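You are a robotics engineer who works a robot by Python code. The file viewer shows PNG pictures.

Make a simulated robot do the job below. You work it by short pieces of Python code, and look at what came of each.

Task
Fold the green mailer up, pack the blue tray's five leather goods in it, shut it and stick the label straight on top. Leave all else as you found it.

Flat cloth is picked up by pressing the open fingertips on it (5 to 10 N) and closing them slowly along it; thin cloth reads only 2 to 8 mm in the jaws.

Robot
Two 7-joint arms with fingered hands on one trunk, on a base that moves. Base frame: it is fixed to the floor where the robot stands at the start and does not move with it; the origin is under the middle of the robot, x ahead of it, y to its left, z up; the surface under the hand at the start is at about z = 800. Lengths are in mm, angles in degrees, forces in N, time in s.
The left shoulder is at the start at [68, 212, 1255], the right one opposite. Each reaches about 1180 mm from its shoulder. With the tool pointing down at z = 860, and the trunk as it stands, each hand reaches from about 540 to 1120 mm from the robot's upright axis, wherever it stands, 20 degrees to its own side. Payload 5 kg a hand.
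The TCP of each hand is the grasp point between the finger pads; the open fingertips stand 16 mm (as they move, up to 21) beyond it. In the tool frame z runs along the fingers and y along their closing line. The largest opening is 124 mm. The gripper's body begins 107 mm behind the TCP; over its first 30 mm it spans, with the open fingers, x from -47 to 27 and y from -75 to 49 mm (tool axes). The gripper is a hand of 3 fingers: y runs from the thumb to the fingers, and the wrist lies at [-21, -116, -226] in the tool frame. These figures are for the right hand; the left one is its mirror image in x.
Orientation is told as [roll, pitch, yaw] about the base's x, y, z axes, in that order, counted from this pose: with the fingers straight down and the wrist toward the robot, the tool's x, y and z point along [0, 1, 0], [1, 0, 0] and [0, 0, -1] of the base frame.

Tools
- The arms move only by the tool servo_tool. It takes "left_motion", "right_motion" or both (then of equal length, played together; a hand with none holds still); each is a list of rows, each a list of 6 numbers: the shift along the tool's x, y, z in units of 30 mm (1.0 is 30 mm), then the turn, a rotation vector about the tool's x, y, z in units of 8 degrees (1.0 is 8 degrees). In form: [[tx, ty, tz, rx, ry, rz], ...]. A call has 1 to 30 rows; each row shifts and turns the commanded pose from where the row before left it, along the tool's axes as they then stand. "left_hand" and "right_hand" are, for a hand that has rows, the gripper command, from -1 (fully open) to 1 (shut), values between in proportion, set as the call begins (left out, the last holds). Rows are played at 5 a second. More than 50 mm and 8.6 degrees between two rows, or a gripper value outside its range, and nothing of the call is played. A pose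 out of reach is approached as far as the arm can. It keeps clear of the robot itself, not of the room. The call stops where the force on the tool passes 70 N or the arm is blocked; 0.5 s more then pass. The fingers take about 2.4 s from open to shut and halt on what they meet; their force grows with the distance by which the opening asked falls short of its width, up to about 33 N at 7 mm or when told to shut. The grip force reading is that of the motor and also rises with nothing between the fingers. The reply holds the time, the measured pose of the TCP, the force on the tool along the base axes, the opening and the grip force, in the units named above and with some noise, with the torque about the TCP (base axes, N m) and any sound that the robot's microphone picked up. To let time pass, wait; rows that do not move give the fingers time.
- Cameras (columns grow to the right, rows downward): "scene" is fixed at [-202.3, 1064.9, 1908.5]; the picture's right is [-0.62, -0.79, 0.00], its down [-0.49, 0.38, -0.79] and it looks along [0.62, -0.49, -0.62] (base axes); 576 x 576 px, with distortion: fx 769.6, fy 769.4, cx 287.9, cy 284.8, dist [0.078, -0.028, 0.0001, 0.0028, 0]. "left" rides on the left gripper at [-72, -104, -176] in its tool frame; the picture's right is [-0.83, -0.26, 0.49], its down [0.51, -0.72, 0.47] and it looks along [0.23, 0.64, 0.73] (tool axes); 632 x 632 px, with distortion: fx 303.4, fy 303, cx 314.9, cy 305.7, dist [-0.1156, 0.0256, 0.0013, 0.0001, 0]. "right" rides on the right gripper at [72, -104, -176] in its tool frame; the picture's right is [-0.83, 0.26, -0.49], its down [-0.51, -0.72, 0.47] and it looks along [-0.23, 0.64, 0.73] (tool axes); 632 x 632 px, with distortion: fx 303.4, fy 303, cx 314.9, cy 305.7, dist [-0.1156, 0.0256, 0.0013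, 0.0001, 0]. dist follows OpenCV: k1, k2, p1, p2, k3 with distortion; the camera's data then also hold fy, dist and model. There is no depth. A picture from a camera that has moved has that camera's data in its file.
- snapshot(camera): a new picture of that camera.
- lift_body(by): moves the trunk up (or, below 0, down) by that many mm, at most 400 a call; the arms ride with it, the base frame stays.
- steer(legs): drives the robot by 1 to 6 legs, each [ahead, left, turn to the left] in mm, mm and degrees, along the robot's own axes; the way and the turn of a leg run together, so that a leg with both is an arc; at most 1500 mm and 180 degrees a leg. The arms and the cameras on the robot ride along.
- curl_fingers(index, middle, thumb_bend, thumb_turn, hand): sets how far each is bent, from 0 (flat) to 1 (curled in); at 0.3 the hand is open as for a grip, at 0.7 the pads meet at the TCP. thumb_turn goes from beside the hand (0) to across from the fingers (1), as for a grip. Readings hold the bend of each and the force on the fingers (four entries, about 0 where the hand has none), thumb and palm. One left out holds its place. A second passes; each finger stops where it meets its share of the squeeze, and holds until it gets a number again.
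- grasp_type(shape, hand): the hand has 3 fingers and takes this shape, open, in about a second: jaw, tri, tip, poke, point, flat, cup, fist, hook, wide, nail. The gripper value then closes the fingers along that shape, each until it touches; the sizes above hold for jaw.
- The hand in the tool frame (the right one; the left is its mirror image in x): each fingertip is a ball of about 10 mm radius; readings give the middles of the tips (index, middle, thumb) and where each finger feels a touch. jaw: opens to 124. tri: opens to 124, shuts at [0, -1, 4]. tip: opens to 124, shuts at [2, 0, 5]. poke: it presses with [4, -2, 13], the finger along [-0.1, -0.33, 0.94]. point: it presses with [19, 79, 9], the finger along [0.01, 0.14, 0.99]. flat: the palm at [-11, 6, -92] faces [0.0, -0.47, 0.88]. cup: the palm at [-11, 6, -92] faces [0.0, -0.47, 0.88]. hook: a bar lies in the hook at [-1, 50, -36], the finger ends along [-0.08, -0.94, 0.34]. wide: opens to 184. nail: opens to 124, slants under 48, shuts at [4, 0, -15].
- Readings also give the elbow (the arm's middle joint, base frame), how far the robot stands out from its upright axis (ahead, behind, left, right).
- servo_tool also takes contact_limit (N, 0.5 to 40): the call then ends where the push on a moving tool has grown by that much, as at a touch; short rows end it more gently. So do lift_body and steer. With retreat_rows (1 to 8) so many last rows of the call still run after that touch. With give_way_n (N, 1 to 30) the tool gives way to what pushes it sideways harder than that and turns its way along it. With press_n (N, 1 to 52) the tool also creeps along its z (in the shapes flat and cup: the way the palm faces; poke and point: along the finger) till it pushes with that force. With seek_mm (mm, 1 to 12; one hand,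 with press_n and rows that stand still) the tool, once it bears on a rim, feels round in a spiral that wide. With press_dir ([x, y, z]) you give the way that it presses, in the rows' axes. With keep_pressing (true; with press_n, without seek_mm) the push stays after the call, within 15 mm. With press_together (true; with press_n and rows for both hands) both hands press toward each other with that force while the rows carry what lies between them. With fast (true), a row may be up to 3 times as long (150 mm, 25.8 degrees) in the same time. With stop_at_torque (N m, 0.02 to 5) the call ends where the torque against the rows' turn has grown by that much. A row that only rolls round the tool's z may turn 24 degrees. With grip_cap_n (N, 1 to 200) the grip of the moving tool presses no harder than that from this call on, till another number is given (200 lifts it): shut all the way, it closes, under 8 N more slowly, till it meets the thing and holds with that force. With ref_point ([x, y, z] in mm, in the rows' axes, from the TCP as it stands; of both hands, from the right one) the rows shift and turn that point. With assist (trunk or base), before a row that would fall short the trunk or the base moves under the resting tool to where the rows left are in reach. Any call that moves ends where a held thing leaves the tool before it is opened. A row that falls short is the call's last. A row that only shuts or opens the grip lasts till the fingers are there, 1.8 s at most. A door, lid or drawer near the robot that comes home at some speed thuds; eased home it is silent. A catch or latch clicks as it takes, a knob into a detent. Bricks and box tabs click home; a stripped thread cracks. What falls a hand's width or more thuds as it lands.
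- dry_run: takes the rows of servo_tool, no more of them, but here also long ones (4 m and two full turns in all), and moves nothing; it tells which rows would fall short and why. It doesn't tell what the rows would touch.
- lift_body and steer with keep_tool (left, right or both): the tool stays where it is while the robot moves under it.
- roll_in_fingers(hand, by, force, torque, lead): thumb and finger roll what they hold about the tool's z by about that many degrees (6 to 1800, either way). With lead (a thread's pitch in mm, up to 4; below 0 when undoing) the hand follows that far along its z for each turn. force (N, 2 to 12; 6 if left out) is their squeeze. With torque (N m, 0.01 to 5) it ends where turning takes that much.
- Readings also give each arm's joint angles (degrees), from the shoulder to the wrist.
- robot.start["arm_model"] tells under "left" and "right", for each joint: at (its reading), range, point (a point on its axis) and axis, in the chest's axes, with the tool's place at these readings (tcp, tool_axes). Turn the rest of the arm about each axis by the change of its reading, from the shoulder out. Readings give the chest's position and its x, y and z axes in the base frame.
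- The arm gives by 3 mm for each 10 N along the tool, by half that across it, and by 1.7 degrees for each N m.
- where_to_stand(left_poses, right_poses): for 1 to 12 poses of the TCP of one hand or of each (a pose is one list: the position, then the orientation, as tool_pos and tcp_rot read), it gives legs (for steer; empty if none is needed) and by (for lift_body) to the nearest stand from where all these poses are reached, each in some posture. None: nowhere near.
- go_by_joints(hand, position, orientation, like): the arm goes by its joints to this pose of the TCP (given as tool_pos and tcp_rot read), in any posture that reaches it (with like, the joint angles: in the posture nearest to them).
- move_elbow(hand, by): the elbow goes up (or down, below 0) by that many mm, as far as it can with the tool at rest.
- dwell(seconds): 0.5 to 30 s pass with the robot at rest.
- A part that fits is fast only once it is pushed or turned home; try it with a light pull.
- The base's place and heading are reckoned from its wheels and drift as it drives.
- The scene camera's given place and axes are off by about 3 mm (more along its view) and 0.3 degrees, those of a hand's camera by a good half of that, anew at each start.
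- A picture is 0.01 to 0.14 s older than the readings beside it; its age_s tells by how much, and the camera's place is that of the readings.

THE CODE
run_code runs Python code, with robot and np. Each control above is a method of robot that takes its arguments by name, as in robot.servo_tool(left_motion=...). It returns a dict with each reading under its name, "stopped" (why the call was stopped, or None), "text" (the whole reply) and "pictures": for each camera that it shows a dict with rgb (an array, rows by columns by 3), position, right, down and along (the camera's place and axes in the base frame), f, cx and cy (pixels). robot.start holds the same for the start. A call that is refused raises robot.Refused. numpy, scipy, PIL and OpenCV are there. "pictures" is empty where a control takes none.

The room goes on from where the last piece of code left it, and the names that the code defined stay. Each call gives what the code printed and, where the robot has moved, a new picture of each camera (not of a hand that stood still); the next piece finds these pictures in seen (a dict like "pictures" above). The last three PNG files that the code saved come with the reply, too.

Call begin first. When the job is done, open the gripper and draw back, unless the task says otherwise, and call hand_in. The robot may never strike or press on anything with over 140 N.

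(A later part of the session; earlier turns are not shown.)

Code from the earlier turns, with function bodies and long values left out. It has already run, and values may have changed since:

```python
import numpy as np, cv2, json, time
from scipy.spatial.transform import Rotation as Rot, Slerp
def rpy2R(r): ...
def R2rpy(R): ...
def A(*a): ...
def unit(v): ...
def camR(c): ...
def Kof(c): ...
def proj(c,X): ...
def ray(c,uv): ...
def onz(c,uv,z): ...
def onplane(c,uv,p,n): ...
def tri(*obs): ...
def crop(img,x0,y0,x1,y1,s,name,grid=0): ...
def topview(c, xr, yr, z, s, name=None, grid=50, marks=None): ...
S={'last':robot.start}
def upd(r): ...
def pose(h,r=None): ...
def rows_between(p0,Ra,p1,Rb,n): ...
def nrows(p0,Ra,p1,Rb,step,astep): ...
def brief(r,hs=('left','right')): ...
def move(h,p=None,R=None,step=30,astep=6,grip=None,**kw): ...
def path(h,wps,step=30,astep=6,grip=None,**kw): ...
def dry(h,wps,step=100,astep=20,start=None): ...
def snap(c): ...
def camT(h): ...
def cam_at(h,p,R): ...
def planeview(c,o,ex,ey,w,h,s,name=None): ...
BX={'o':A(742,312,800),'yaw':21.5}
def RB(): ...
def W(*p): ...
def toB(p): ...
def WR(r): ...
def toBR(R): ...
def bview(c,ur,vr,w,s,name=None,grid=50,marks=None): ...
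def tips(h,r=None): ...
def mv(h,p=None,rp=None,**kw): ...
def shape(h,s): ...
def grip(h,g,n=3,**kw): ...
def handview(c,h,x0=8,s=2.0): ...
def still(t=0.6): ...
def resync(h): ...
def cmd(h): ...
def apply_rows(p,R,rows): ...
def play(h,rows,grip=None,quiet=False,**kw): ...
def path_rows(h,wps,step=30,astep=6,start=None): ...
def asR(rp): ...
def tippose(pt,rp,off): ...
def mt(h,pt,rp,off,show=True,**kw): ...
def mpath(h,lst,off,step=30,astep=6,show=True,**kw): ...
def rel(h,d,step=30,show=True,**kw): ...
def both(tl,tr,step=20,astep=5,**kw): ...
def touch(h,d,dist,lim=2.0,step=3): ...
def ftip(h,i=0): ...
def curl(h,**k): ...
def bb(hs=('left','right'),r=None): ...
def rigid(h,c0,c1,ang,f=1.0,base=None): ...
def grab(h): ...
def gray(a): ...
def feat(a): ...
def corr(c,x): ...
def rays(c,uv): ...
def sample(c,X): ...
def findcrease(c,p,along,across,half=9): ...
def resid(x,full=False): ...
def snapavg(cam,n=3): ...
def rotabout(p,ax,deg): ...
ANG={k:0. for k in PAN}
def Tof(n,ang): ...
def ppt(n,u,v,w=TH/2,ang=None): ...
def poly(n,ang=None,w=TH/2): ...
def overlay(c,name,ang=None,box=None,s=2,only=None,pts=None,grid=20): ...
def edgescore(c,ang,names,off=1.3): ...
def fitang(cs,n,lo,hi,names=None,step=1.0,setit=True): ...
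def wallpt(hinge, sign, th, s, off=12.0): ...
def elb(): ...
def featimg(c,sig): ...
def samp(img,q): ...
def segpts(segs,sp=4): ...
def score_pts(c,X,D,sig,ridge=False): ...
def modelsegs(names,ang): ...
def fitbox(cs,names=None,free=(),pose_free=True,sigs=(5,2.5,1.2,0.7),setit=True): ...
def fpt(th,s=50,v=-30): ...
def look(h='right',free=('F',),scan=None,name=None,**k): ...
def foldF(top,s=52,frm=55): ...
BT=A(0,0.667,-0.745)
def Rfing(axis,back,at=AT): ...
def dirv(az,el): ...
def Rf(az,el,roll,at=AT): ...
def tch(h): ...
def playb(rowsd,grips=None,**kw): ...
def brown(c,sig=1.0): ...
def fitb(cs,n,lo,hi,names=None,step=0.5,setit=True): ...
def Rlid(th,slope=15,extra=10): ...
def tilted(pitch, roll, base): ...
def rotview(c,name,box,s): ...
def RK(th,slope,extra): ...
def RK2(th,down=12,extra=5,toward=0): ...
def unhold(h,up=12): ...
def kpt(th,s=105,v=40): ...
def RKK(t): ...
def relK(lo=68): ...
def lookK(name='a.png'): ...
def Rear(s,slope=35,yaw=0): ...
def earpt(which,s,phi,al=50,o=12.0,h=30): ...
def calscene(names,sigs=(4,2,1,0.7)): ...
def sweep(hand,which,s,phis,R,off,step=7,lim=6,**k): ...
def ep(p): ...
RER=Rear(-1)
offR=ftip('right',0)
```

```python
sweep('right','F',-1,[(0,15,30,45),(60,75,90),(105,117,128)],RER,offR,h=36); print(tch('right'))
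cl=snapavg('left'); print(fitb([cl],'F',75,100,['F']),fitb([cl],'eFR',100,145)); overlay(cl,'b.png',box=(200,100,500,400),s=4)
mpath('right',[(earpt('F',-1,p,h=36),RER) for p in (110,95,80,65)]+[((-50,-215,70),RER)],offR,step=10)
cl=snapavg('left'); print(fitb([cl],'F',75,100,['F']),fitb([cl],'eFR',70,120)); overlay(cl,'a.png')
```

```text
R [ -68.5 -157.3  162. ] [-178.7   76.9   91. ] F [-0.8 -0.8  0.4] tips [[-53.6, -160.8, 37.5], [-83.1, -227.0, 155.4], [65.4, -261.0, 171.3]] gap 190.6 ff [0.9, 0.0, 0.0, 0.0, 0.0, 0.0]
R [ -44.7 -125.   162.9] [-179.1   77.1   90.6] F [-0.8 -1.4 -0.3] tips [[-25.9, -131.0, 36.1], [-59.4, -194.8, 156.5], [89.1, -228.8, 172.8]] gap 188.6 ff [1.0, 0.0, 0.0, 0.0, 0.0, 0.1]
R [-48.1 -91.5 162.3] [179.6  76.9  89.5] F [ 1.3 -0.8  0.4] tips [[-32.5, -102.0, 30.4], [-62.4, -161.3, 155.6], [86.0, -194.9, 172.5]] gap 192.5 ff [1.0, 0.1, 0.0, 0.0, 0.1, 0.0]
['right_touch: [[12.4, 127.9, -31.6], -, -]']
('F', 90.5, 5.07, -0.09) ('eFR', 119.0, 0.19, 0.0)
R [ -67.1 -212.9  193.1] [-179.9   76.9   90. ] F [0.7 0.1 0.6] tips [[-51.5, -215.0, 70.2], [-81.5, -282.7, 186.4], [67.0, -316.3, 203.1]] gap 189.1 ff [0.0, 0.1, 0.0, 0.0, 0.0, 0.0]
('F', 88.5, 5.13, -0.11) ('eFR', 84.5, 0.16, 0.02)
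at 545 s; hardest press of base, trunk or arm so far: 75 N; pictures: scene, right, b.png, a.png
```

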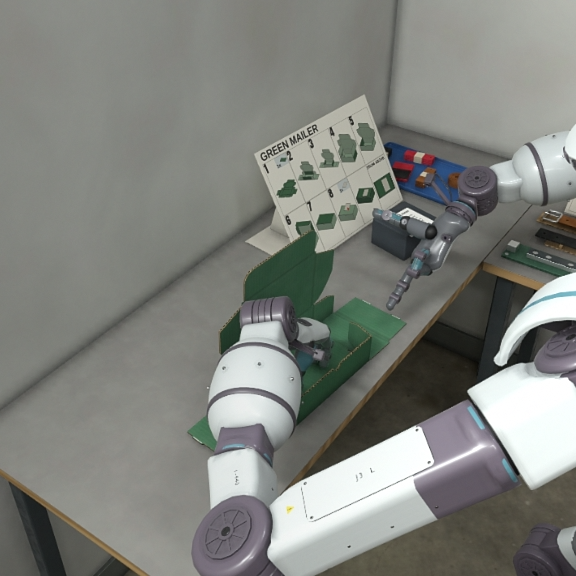

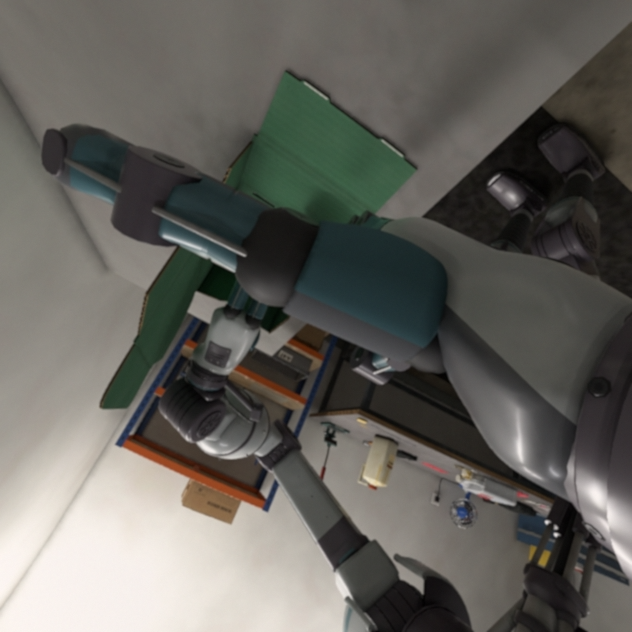

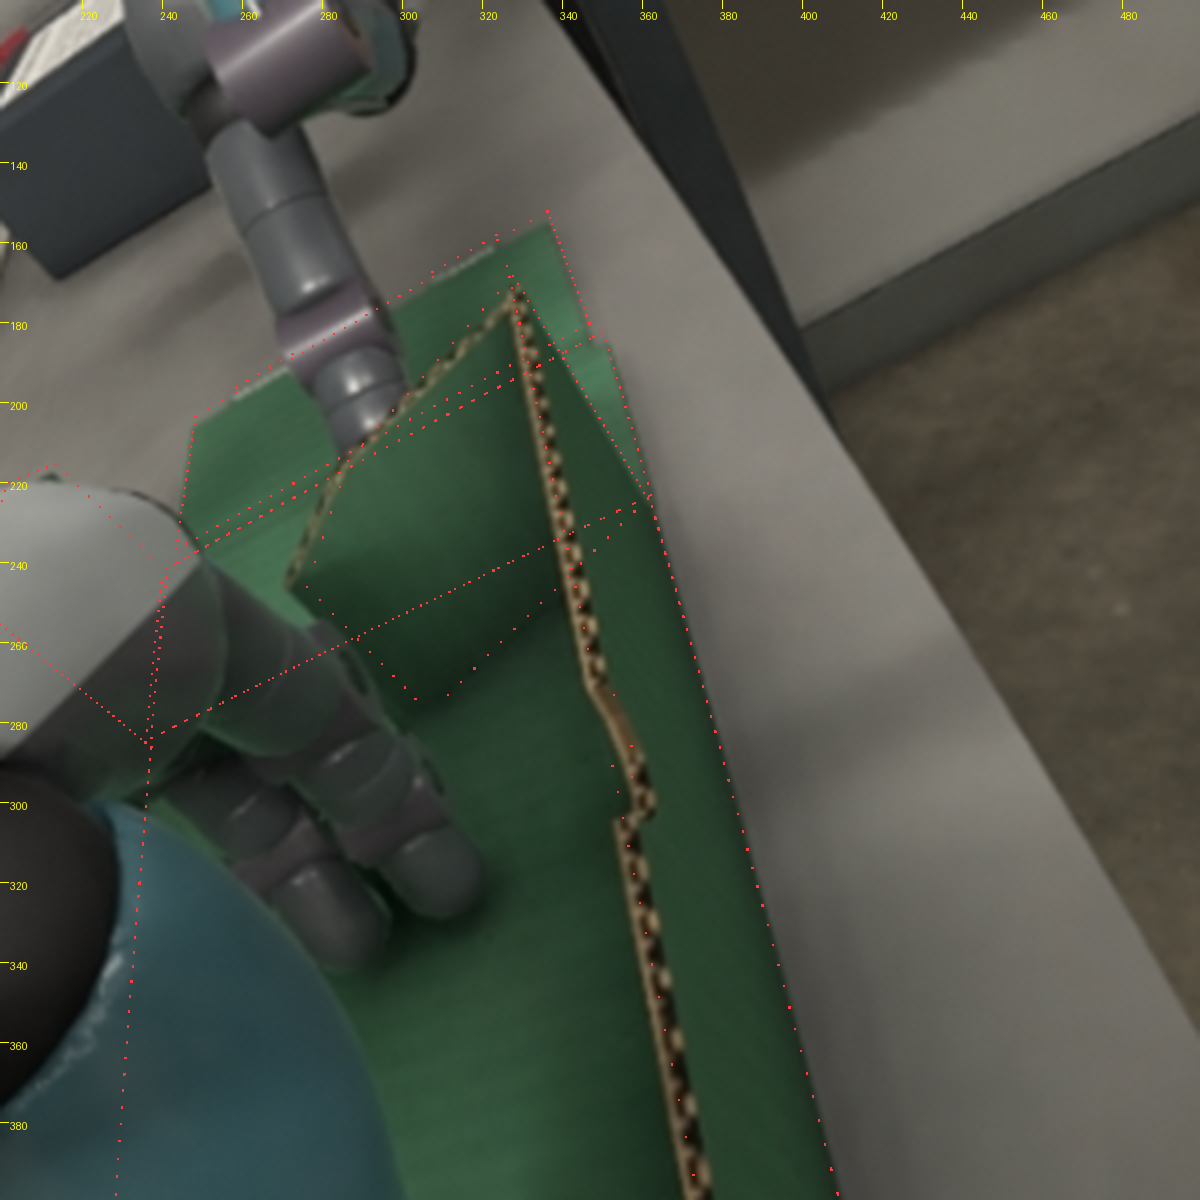

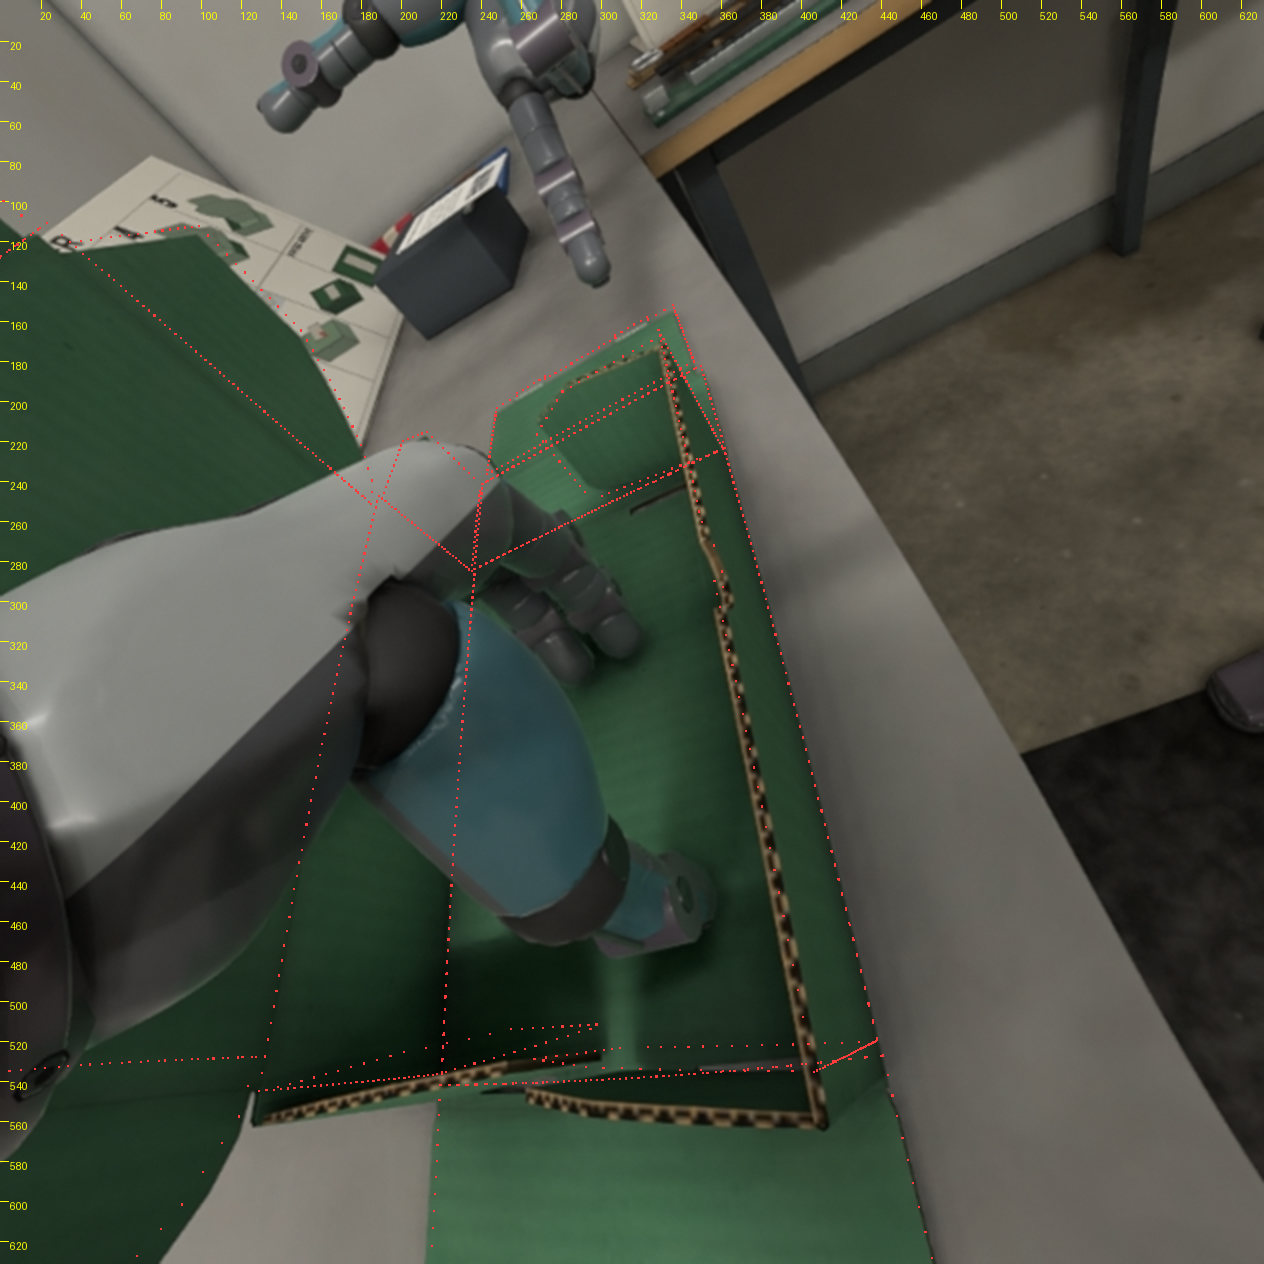

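```python
BX['o']=W(0,6,0)
fitbox([cl],sigs=(1.2,0.7)); print(fitb([cl],'F',75,100,['F']),fitb([cl],'eFR',70,120),fitb([cl],'eFL',70,120),fitb([cl],'eKL',70,120))
mpath('right',[(earpt('F',-1,70,h=38),RER)],offR,step=15)
sweep('right','F',-1,[(85,100,115,128)],RER,offR,h=38)
mpath('right',[(earpt('F',-1,p,h=38),RER) for p in (110,95,80,65)]+[((-50,-215,70),RER)],offR,step=10)
cl=snapavg('left'); print(fitb([cl],'F',75,100,['F']),fitb([cl],'eFR',70,120)); overlay(cl,'a.png')
mpath('right',[((-20,-225,70),RER),((106,-222,62),RER),((102,-170,36),RER)],offR,step=20); elb()
```

```text
fit (array([1.6, 0. ]), np.float64(0.14)) {} score 180.3
('F', 87.5, 5.46, -0.11) ('eFR', 76.5, 0.51, 0.1) ('eFL', 92.5, 1.25, 0.01) ('eKL', 98.0, 2.39, -0.05)
R [ -50.3 -140.7  162.5] [179.9  76.8  89.8] F [-0.7 -0.2 -0.5] tips [[-34.5, -142.5, 39.7], [-64.6, -210.5, 155.7], [84.0, -244.0, 172.4]] gap 189.1 ff [0.1, 0.0, 0.0, 0.0, 0.0, 0.1]
R [-47.8 -92.7 163.1] [179.6  77.   89.4] F [1.4 0.2 0.6] tips [[-32.3, -97.8, 36.7], [-62.2, -162.5, 156.5], [86.3, -196.2, 173.5]] gap 190.9 ff [0.9, 0.0, 0.0, 0.0, 0.0, 0.0]
R [ -66.6 -213.8  192.2] [179.9  76.8  89.8] F [ 0.9  0.1 -0.4] tips [[-50.4, -216.1, 68.8], [-80.9, -283.6, 185.4], [67.6, -317.1, 202.1]] gap 188.8 ff [0.0, 0.0, 0.0, 0.0, 0.1, 0.1]
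('F', 87.5, 5.45, -0.1) ('eFR', 82.5, 0.52, 0.07)
R [  85.1 -166.8  158.3] [180.   76.7  89.8] F [-0.5  0.5 -0.7] tips [[101.1, -169.0, 34.9], [70.6, -236.6, 151.4], [219.1, -270.4, 167.9]] gap 188.8 ff [0.0, 0.1, 0.0, 0.1, 0.1, 0.0]
elbows [-298.  478.  232.] [-294. -662.  297.]
at 556 s; hardest press of base, trunk or arm so far: 75 N; pictures: scene, right, a.png
```

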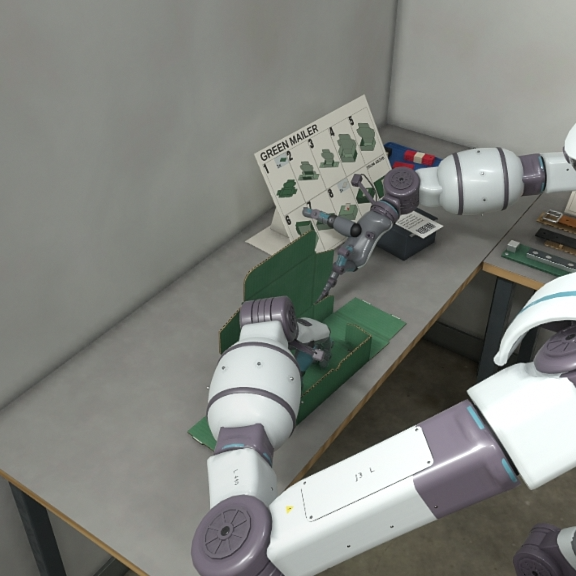

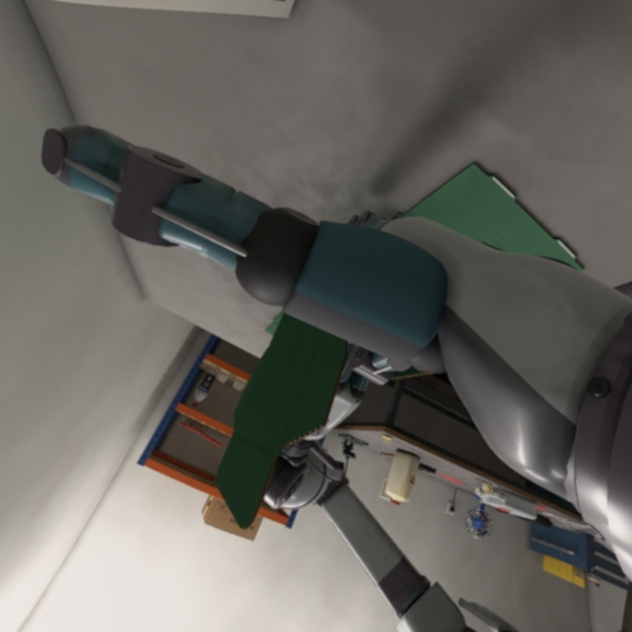

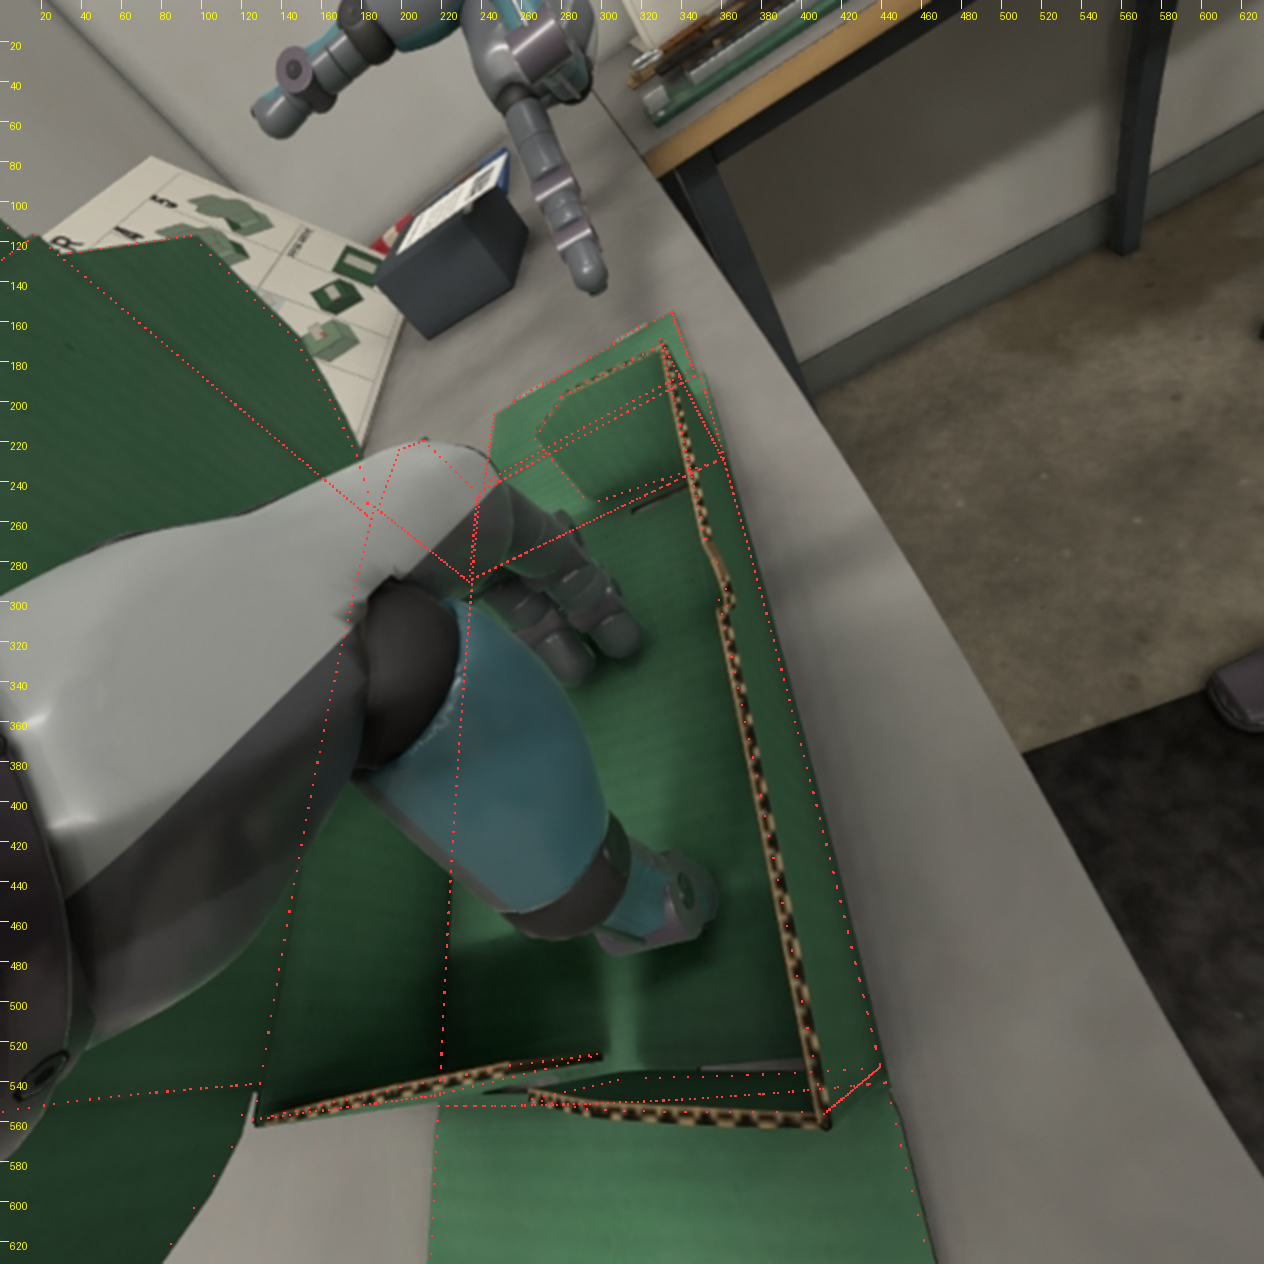

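```python
sweep('right','K',-1,[(0,15,30,45),(60,75,90),(105,120,134)],RER,offR,h=38); print(tch('right'))
mpath('right',[(earpt('K',-1,p,h=38),RER) for p in (115,98,80,65)]+[((20,-165,42),RER),(earpt('F',-1,68,h=38),RER)],offR,step=10)
sweep('right','F',-1,[(85,100,115,128,137)],RER,offR,h=38)
mpath('right',[(earpt('F',-1,p,h=38),RER) for p in (118,100,85,70)]+[((-30,-225,80),RER)],offR,step=10)
cl=snapavg('left'); print(fitb([cl],'F',75,100,['F']),fitb([cl],'eFR',70,120))
mpath('right',[((-50,-250,150),RER),((-50,-245,160),Rf(90,-35,90)),((-20,-240,170),Rf(70,-40,20))],offR,step=25)
grip('right',-0.5,2,grip_cap_n=200); shape('right','fist')
mv('right',(-15,-210,120),[0,5,10]); elb()
cr=snapavg('right'); ANG['eKR']=92
print(fitb([cr,cl],'F',75,100,['F']),fitb([cr],'eFR',70,120)); fitbox([cl,cr],names=['K','lid','tuck','wR','wL'],free=['K','lid','wR'],pose_free=False,sigs=(4,2.5,1.2,0.7)); print(fitb([cr],'eKR',70,120)); overlay(cr,'a.png')
```

```text
R [  32.7 -158.2  160.3] [179.4  76.9  89.1] F [ 0.6 -1.4 -0.4] tips [[50.2, -161.9, 38.4], [18.2, -228.0, 153.6], [166.5, -262.0, 170.6]] gap 188.2 ff [1.0, 0.0, 0.0, 0.0, 0.0, 0.0]
R [   8.5 -125.   158. ] [179.5  77.   89.3] F [ 0.6 -0.  -0.8] tips [[25.9, -128.8, 33.5], [-5.9, -194.8, 151.4], [142.5, -228.5, 168.4]] gap 190.0 ff [0.9, 0.0, 0.0, 0.1, 0.0, 0.0]
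R [ 13.2 -87.8 160.4] [-179.2   76.8   90.5] F [-1.8 -1.9 -1. ] tips [[30.8, -90.6, 37.3], [-1.4, -157.5, 153.6], [147.1, -191.5, 169.8]] gap 188.2 ff [1.0, 0.0, 0.1, 0.0, 0.1, 0.1]
['right_touch: [[23.1, 120.3, -25.3], -, -]']
R [ -50.5 -142.3  162.7] [180.   76.8  89.8] F [-0.4 -1.   0.8] tips [[-34.6, -145.3, 40.4], [-64.9, -212.0, 155.9], [83.6, -245.8, 172.5]] gap 188.8 ff [0.0, 0.0, 0.1, 0.0, 0.0, 0.1]
R [-50.8 -85.1 163.6] [179.4  76.9  89.2] F [0.6 0.2 0.5] tips [[-34.1, -92.3, 36.7], [-65.2, -154.8, 156.9], [83.2, -188.6, 173.9]] gap 190.3 ff [0.7, 0.0, 0.0, 0.0, 0.1, 0.0]
R [ -47.1 -222.2  202.9] [-179.9   76.8   89.9] F [ 0.4  0.3 -0.1] tips [[-30.3, -223.8, 80.4], [-61.5, -292.0, 196.1], [87.0, -325.7, 212.7]] gap 189.1 ff [0.0, 0.1, 0.1, 0.0, 0.1, 0.0]
('F', 82.0, 5.54, 0.01) ('eFR', 93.0, 0.68, 0.09)
R [ -77.  -343.3  136.9] [15.2  0.1 56.7] F [ 0.4  0.6 -0.2] tips [[-18.8, -239.2, 169.6], [-55.4, -368.5, 200.3], [-182.0, -313.7, 266.9]] gap 189.1 ff [0.0, 0.1, 0.1, 0.0, 0.0, 0.0]
R [ -13.9 -210.9  120.8] [0.1 5.1 9.9] F [-0.2 -0.4  0.7] tips [[-15.9, -203.0, 190.9], [-14.9, -225.4, 190.1], [3.4, -180.2, 142.3]] gap 0.1 ff [0.0, 0.1, 0.0, 0.0, 0.0, 0.1]
elbows [-296.  478.  229.] [-280. -652.  292.]
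('F', 82.5, 8.1, -0.01) ('eFR', 91.0, 1.78, -0.01)
fit  {'K': 82.6, 'lid': 0.9, 'wR': 4.1} score 104.9
('eKR', 84.0, 2.91, 0.01)
at 588 s; hardest press of base, trunk or arm so far: 75 N; pictures: scene, right, a.png
```

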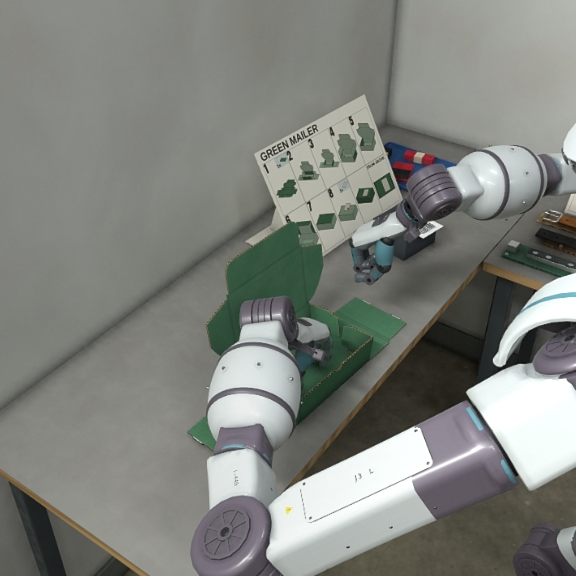

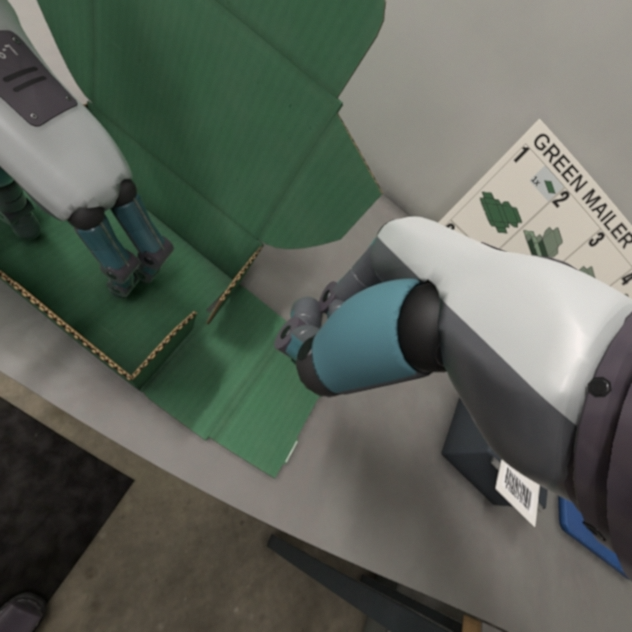

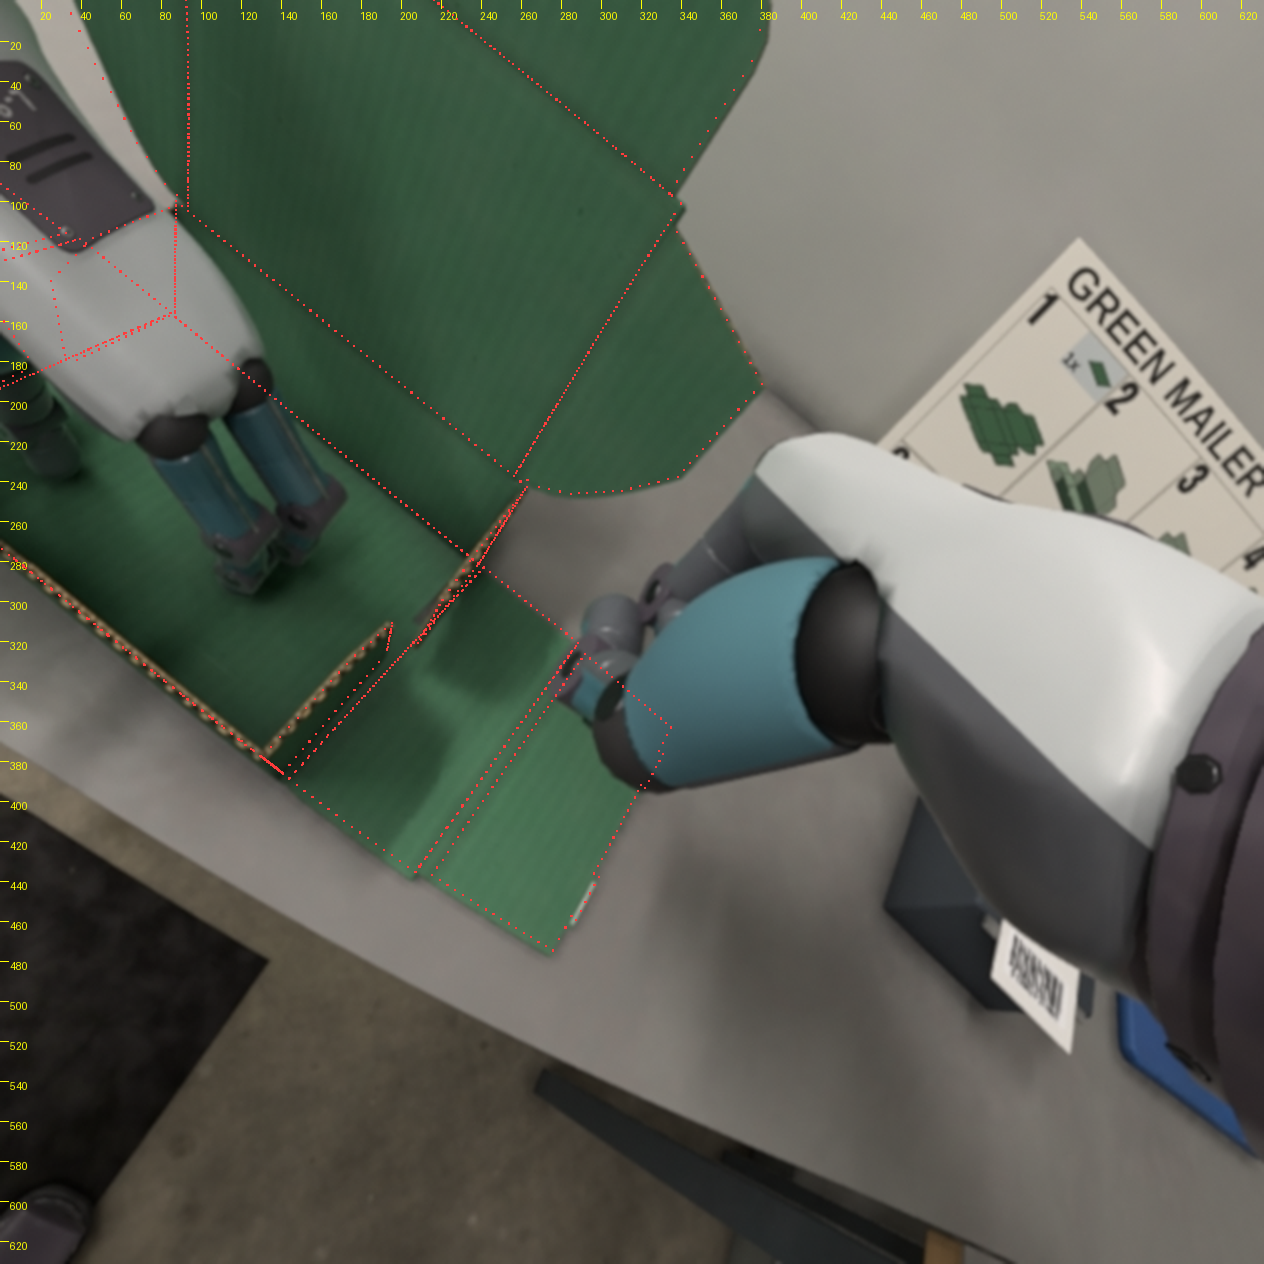

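```python
def Rhs(s,az=45,slope=25,roll=0):
    a=dirv(-s*az,-slope); b=unit(np.cross(a,[0,0,1]))*(-s)
    return Rfing(a,Rot.from_rotvec(a*np.radians(roll)).apply(b))
print((Rhs(-1)@BT).round(2),(Rhs(-1)@A(1,0,0)).round(2))
unhold('left'); mv('left',(-25,15,120),None,step=20); grip('left',0.2,3)
mv('left',(-88,-38,130),[0,-7,-8]); mv('left',(-88,-38,105),[0,-7,0]); elb()
mv('right',(-80,-380,160),[0,0,20])
shape('right','flat'); curl('right',index=1.0,middle=0.0,thumb_bend=0.6,thumb_turn=0.0); still(2); print(S['last']['right_fingertips']); offR=ftip('right',1)
RH=Rhs(-1)
dry('right',[tippose((-10,-300,120),RH,offR),tippose((-10,-290,20),RH,offR),tippose((0,-240,16),RH,offR),tippose((0,-130,125),RH,offR),tippose((0,-60,90),RH,offR)])
mpath('right',[((-10,-300,110),RH)],offR,step=25); elb(); print(S['last']['right_joint angles'])
cl=snapavg('left'); fitbox([cl],sigs=(1.2,0.7)); print(fitb([cl],'F',70,100,['F'])); overlay(cl,'a.png')
```

```text
[ 0.71 -0.71  0.  ] [0.3  0.3  0.91]
  (resync left 8.8 0.8 )
L [-23.4  13.8 121.7] [  0.2  -1.1 -78.4] F [ 0.1  0.2 -0.3] tips [[-20.5, -35.9, 117.7], [1.9, -32.4, 117.9], [-34.4, 64.6, 118.1]] gap 80.4 ff [0.1, 0.0, 0.0, 0.0, 0.0, 0.0]
L [-88.1 -40.1 131.8] [-0.5 -6.7 -7.6] F [-0.1 -0.8  0.2] tips [[-55.3, -52.5, 130.8], [-51.5, -29.6, 130.7], [-122.1, -35.3, 124.9]] gap 51.0 ff [0.1, 0.1, 0.1, 0.1, 0.0, 0.0]
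L [-87.  -39.5 106.2] [ 0.  -6.7  0.2] F [ 0.2  0.5 -0.7] tips [[-52.8, -47.4, 105.2], [-52.2, -24.1, 105.3], [-121.3, -39.4, 99.3]] gap 51.0 ff [0.0, 0.1, 0.1, 0.0, 0.0, 0.0]
elbows [-275.  386.  147.] [-276. -647.  286.]
R [ -80.5 -381.2  159.7] [ 0.   0.1 20. ] F [0.1 0.3 0.6] tips [[-89.6, -375.8, 229.5], [-84.6, -397.6, 228.4], [-70.7, -348.6, 183.0]] gap 0.1 ff [0.0, 0.0, 0.1, 0.1, 0.1, 0.0]
[[6.6, -16.3, -17.1], [-15.4, 130.8, -24.0], [120.3, 1.1, -78.8]]
10 rows: every row is in reach
right fingertips at the last pose, as now bent (base frame): [[546.0, 270.0, 956.0], [681.0, 285.0, 891.0], [607.0, 257.0, 1070.0]]
R [-132.7 -274.3  159.2] [72.7 18.5  0.4] F [ 0.4 -0.2 -0.6] tips [[-128.9, -338.8, 188.7], [-10.8, -300.9, 110.5], [-78.7, -323.3, 290.1]] gap 98.6 ff [0.0, 0.1, 0.0, 0.1, 0.0, 0.0]
elbows [-280.  387.  154.] [-519. -752.  456.]
[100.9, 97.7, -111.5, 133.4, 164.6, -10.3, -9.5]
fit (array([-0.1,  0.3]), np.float64(-0.35)) {} score 255.2
('F', 83.5, 4.04, -0.04)
at 607 s; hardest press of base, trunk or arm so far: 75 N; pictures: scene, right, left, a.png
```

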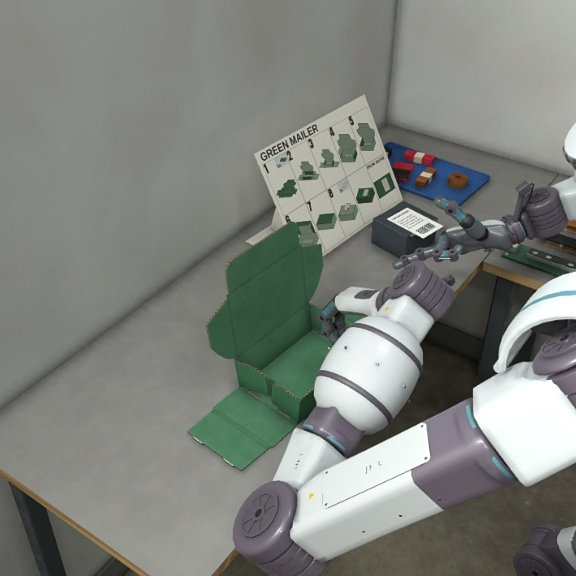

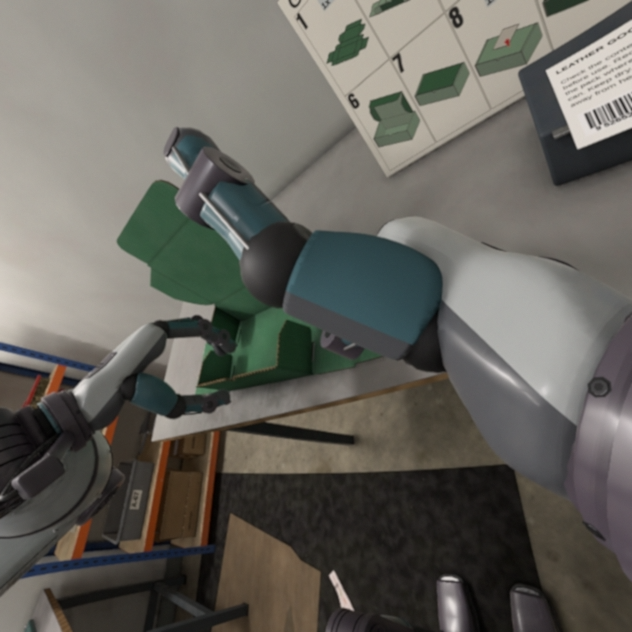

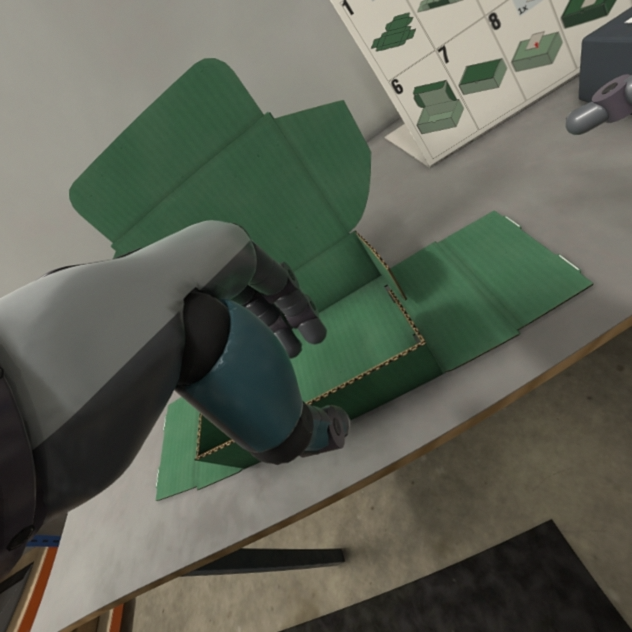

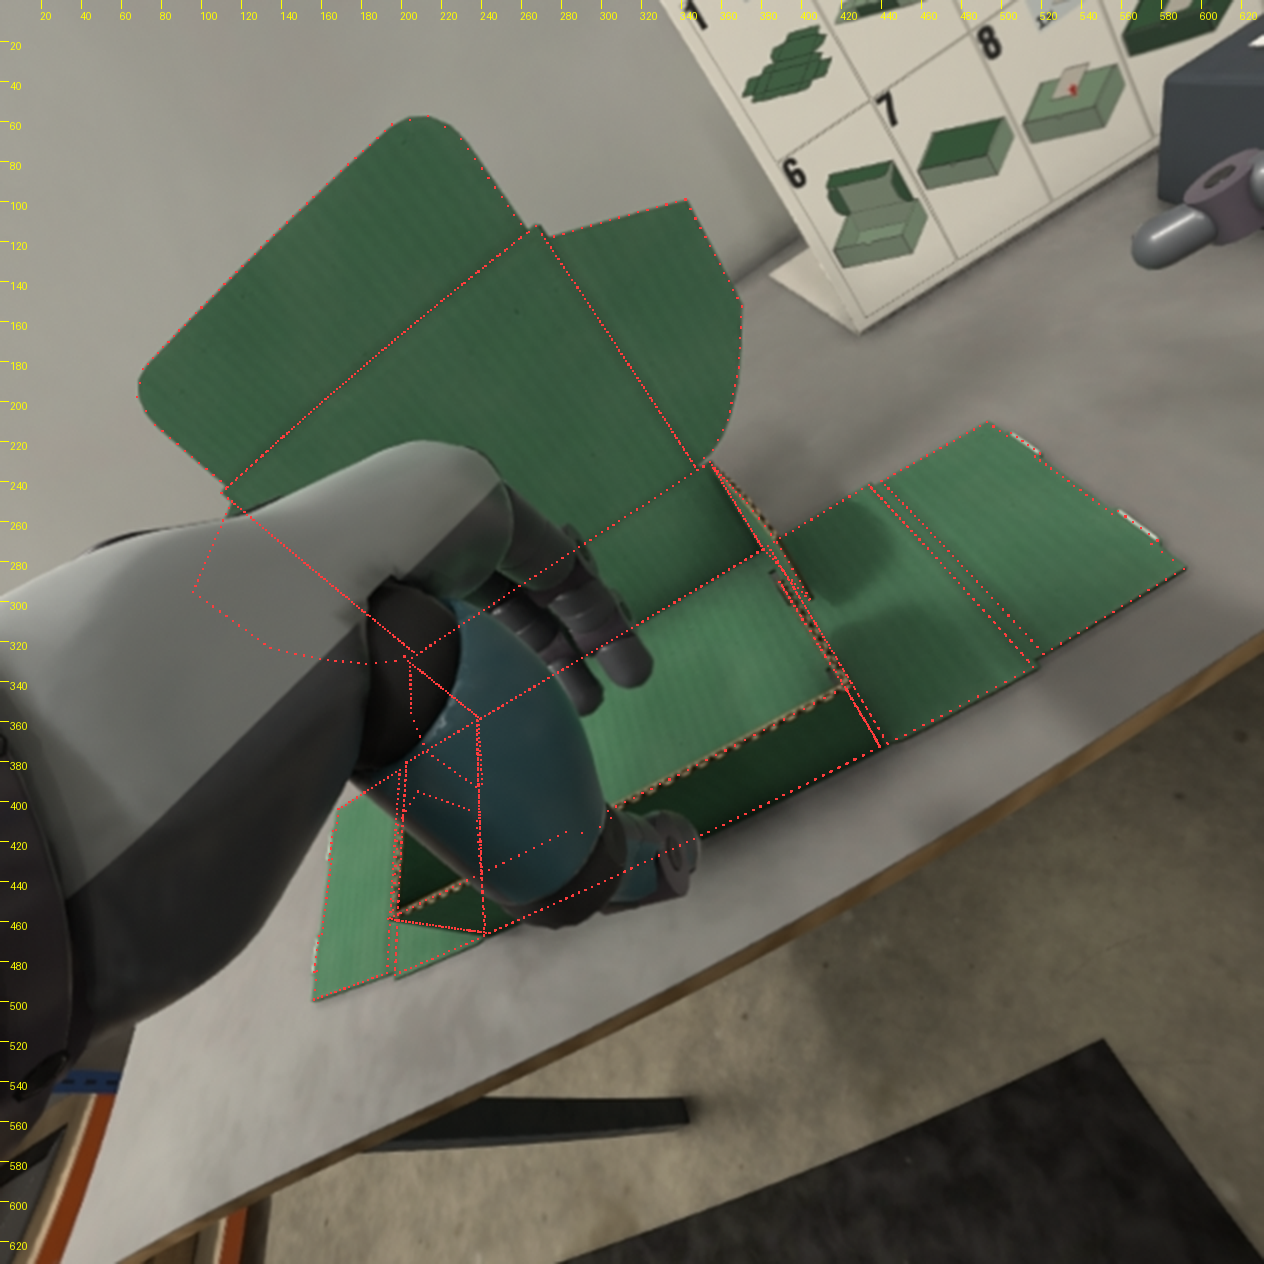

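```python
mv('left',(-81.3,-38,53),[0,-6.5,0],step=10,contact_limit=3); elb()
r=grip('left',1,10,grip_cap_n=24); bb('left'); print(r['left_finger_force'])
def rotpose(base,piv,rx,ry,rz=0):
    piv=W(piv); Rr=RB()@Rot.from_euler('xyz',[rx,ry,rz],degrees=True).as_matrix()@RB().T
    return piv+Rr@(base[0]-piv),Rr@base[1]
Pp=rotpose(cmd('left'),(-75.5,0,1),0,7)
move('left',*Pp,step=4,astep=2,quiet=True); bb('left')
move('left',*rotpose(Pp,(75,118,0),-9,4),step=6,astep=1.5,quiet=True); bb('left'); print(S['last']['left_moment'])
mpath('right',[((0,-300,50),RH)],offR,step=15); elb()
cl=snapavg('left'); cr=snapavg('right'); cs=snapavg('scene')
crop(cl,400,140,632,380,4,'a.png',grid=20); crop(cr,150,150,450,450,3.3,'b.png',grid=20)
```

```text
L [-80.3 -40.8  55.7] [-0.1 -6.3  0.1] F [-0.6 -0.4  0.1] tips [[-46.2, -48.8, 54.5], [-45.5, -25.6, 54.5], [-114.7, -40.6, 49.1]] gap 51.0 ff [0.1, 0.1, 0.0, 0.0, 0.0, 0.0]
elbows [-302.  396.  138.] [-517. -758.  450.]
L [-80.3 -39.5  53.7] [-0.2 -6.3  0.1] F [ 0.6 -1.2 -0.5] tips [[-74.6, -47.6, 50.4], [-72.6, -22.9, 50.4], [-91.0, -39.8, 49.7]] gap 1.1 ff [14.0, 7.2, 0.0, 0.1, 20.9, 0.0]
23.7
L [-74.2 -40.3  55.7] [-0.3  0.8  0.1] F [ 0.8 -0.7 -0.1] tips [[-68.9, -48.4, 51.8], [-67.0, -23.7, 51.4], [-85.3, -40.6, 53.1]] gap 1.0 ff [13.9, 7.0, 0.1, 0.0, 20.7, 0.0]
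L [-68.1 -30.3  90.3] [-9.1  4.8  0.2] F [-1.1 -0.8 -0.3] tips [[-63.0, -38.9, 87.3], [-61.5, -14.5, 83.0], [-79.4, -31.0, 88.5]] gap 1.1 ff [12.8, 8.5, 0.1, 0.0, 21.0, 0.0]
[0.13, 0.02, -0.02]
  (resync right 16.2 0.6 )
R [-125.7 -275.8  113.9] [72.3 18.8  0.2] F [-0.   0.3  0.8] tips [[-121.9, -340.1, 143.8], [-4.2, -303.0, 64.8], [-71.7, -322.9, 244.9]] gap 98.5 ff [0.0, 0.1, 0.0, 0.0, 0.0, 0.1]
  NOTE: right hand out of reach, approached as far as the arm can: row 5 (row 5: joint 3, 5 at its end (1 is at the shoulder); short by 14.0 mm and 1.0 degrees)
elbows [-305.  416.  148.] [-502. -757.  419.]
at 619 s; hardest press of base, trunk or arm so far: 75 N; pictures: scene, right, left, a.png, b.png
```

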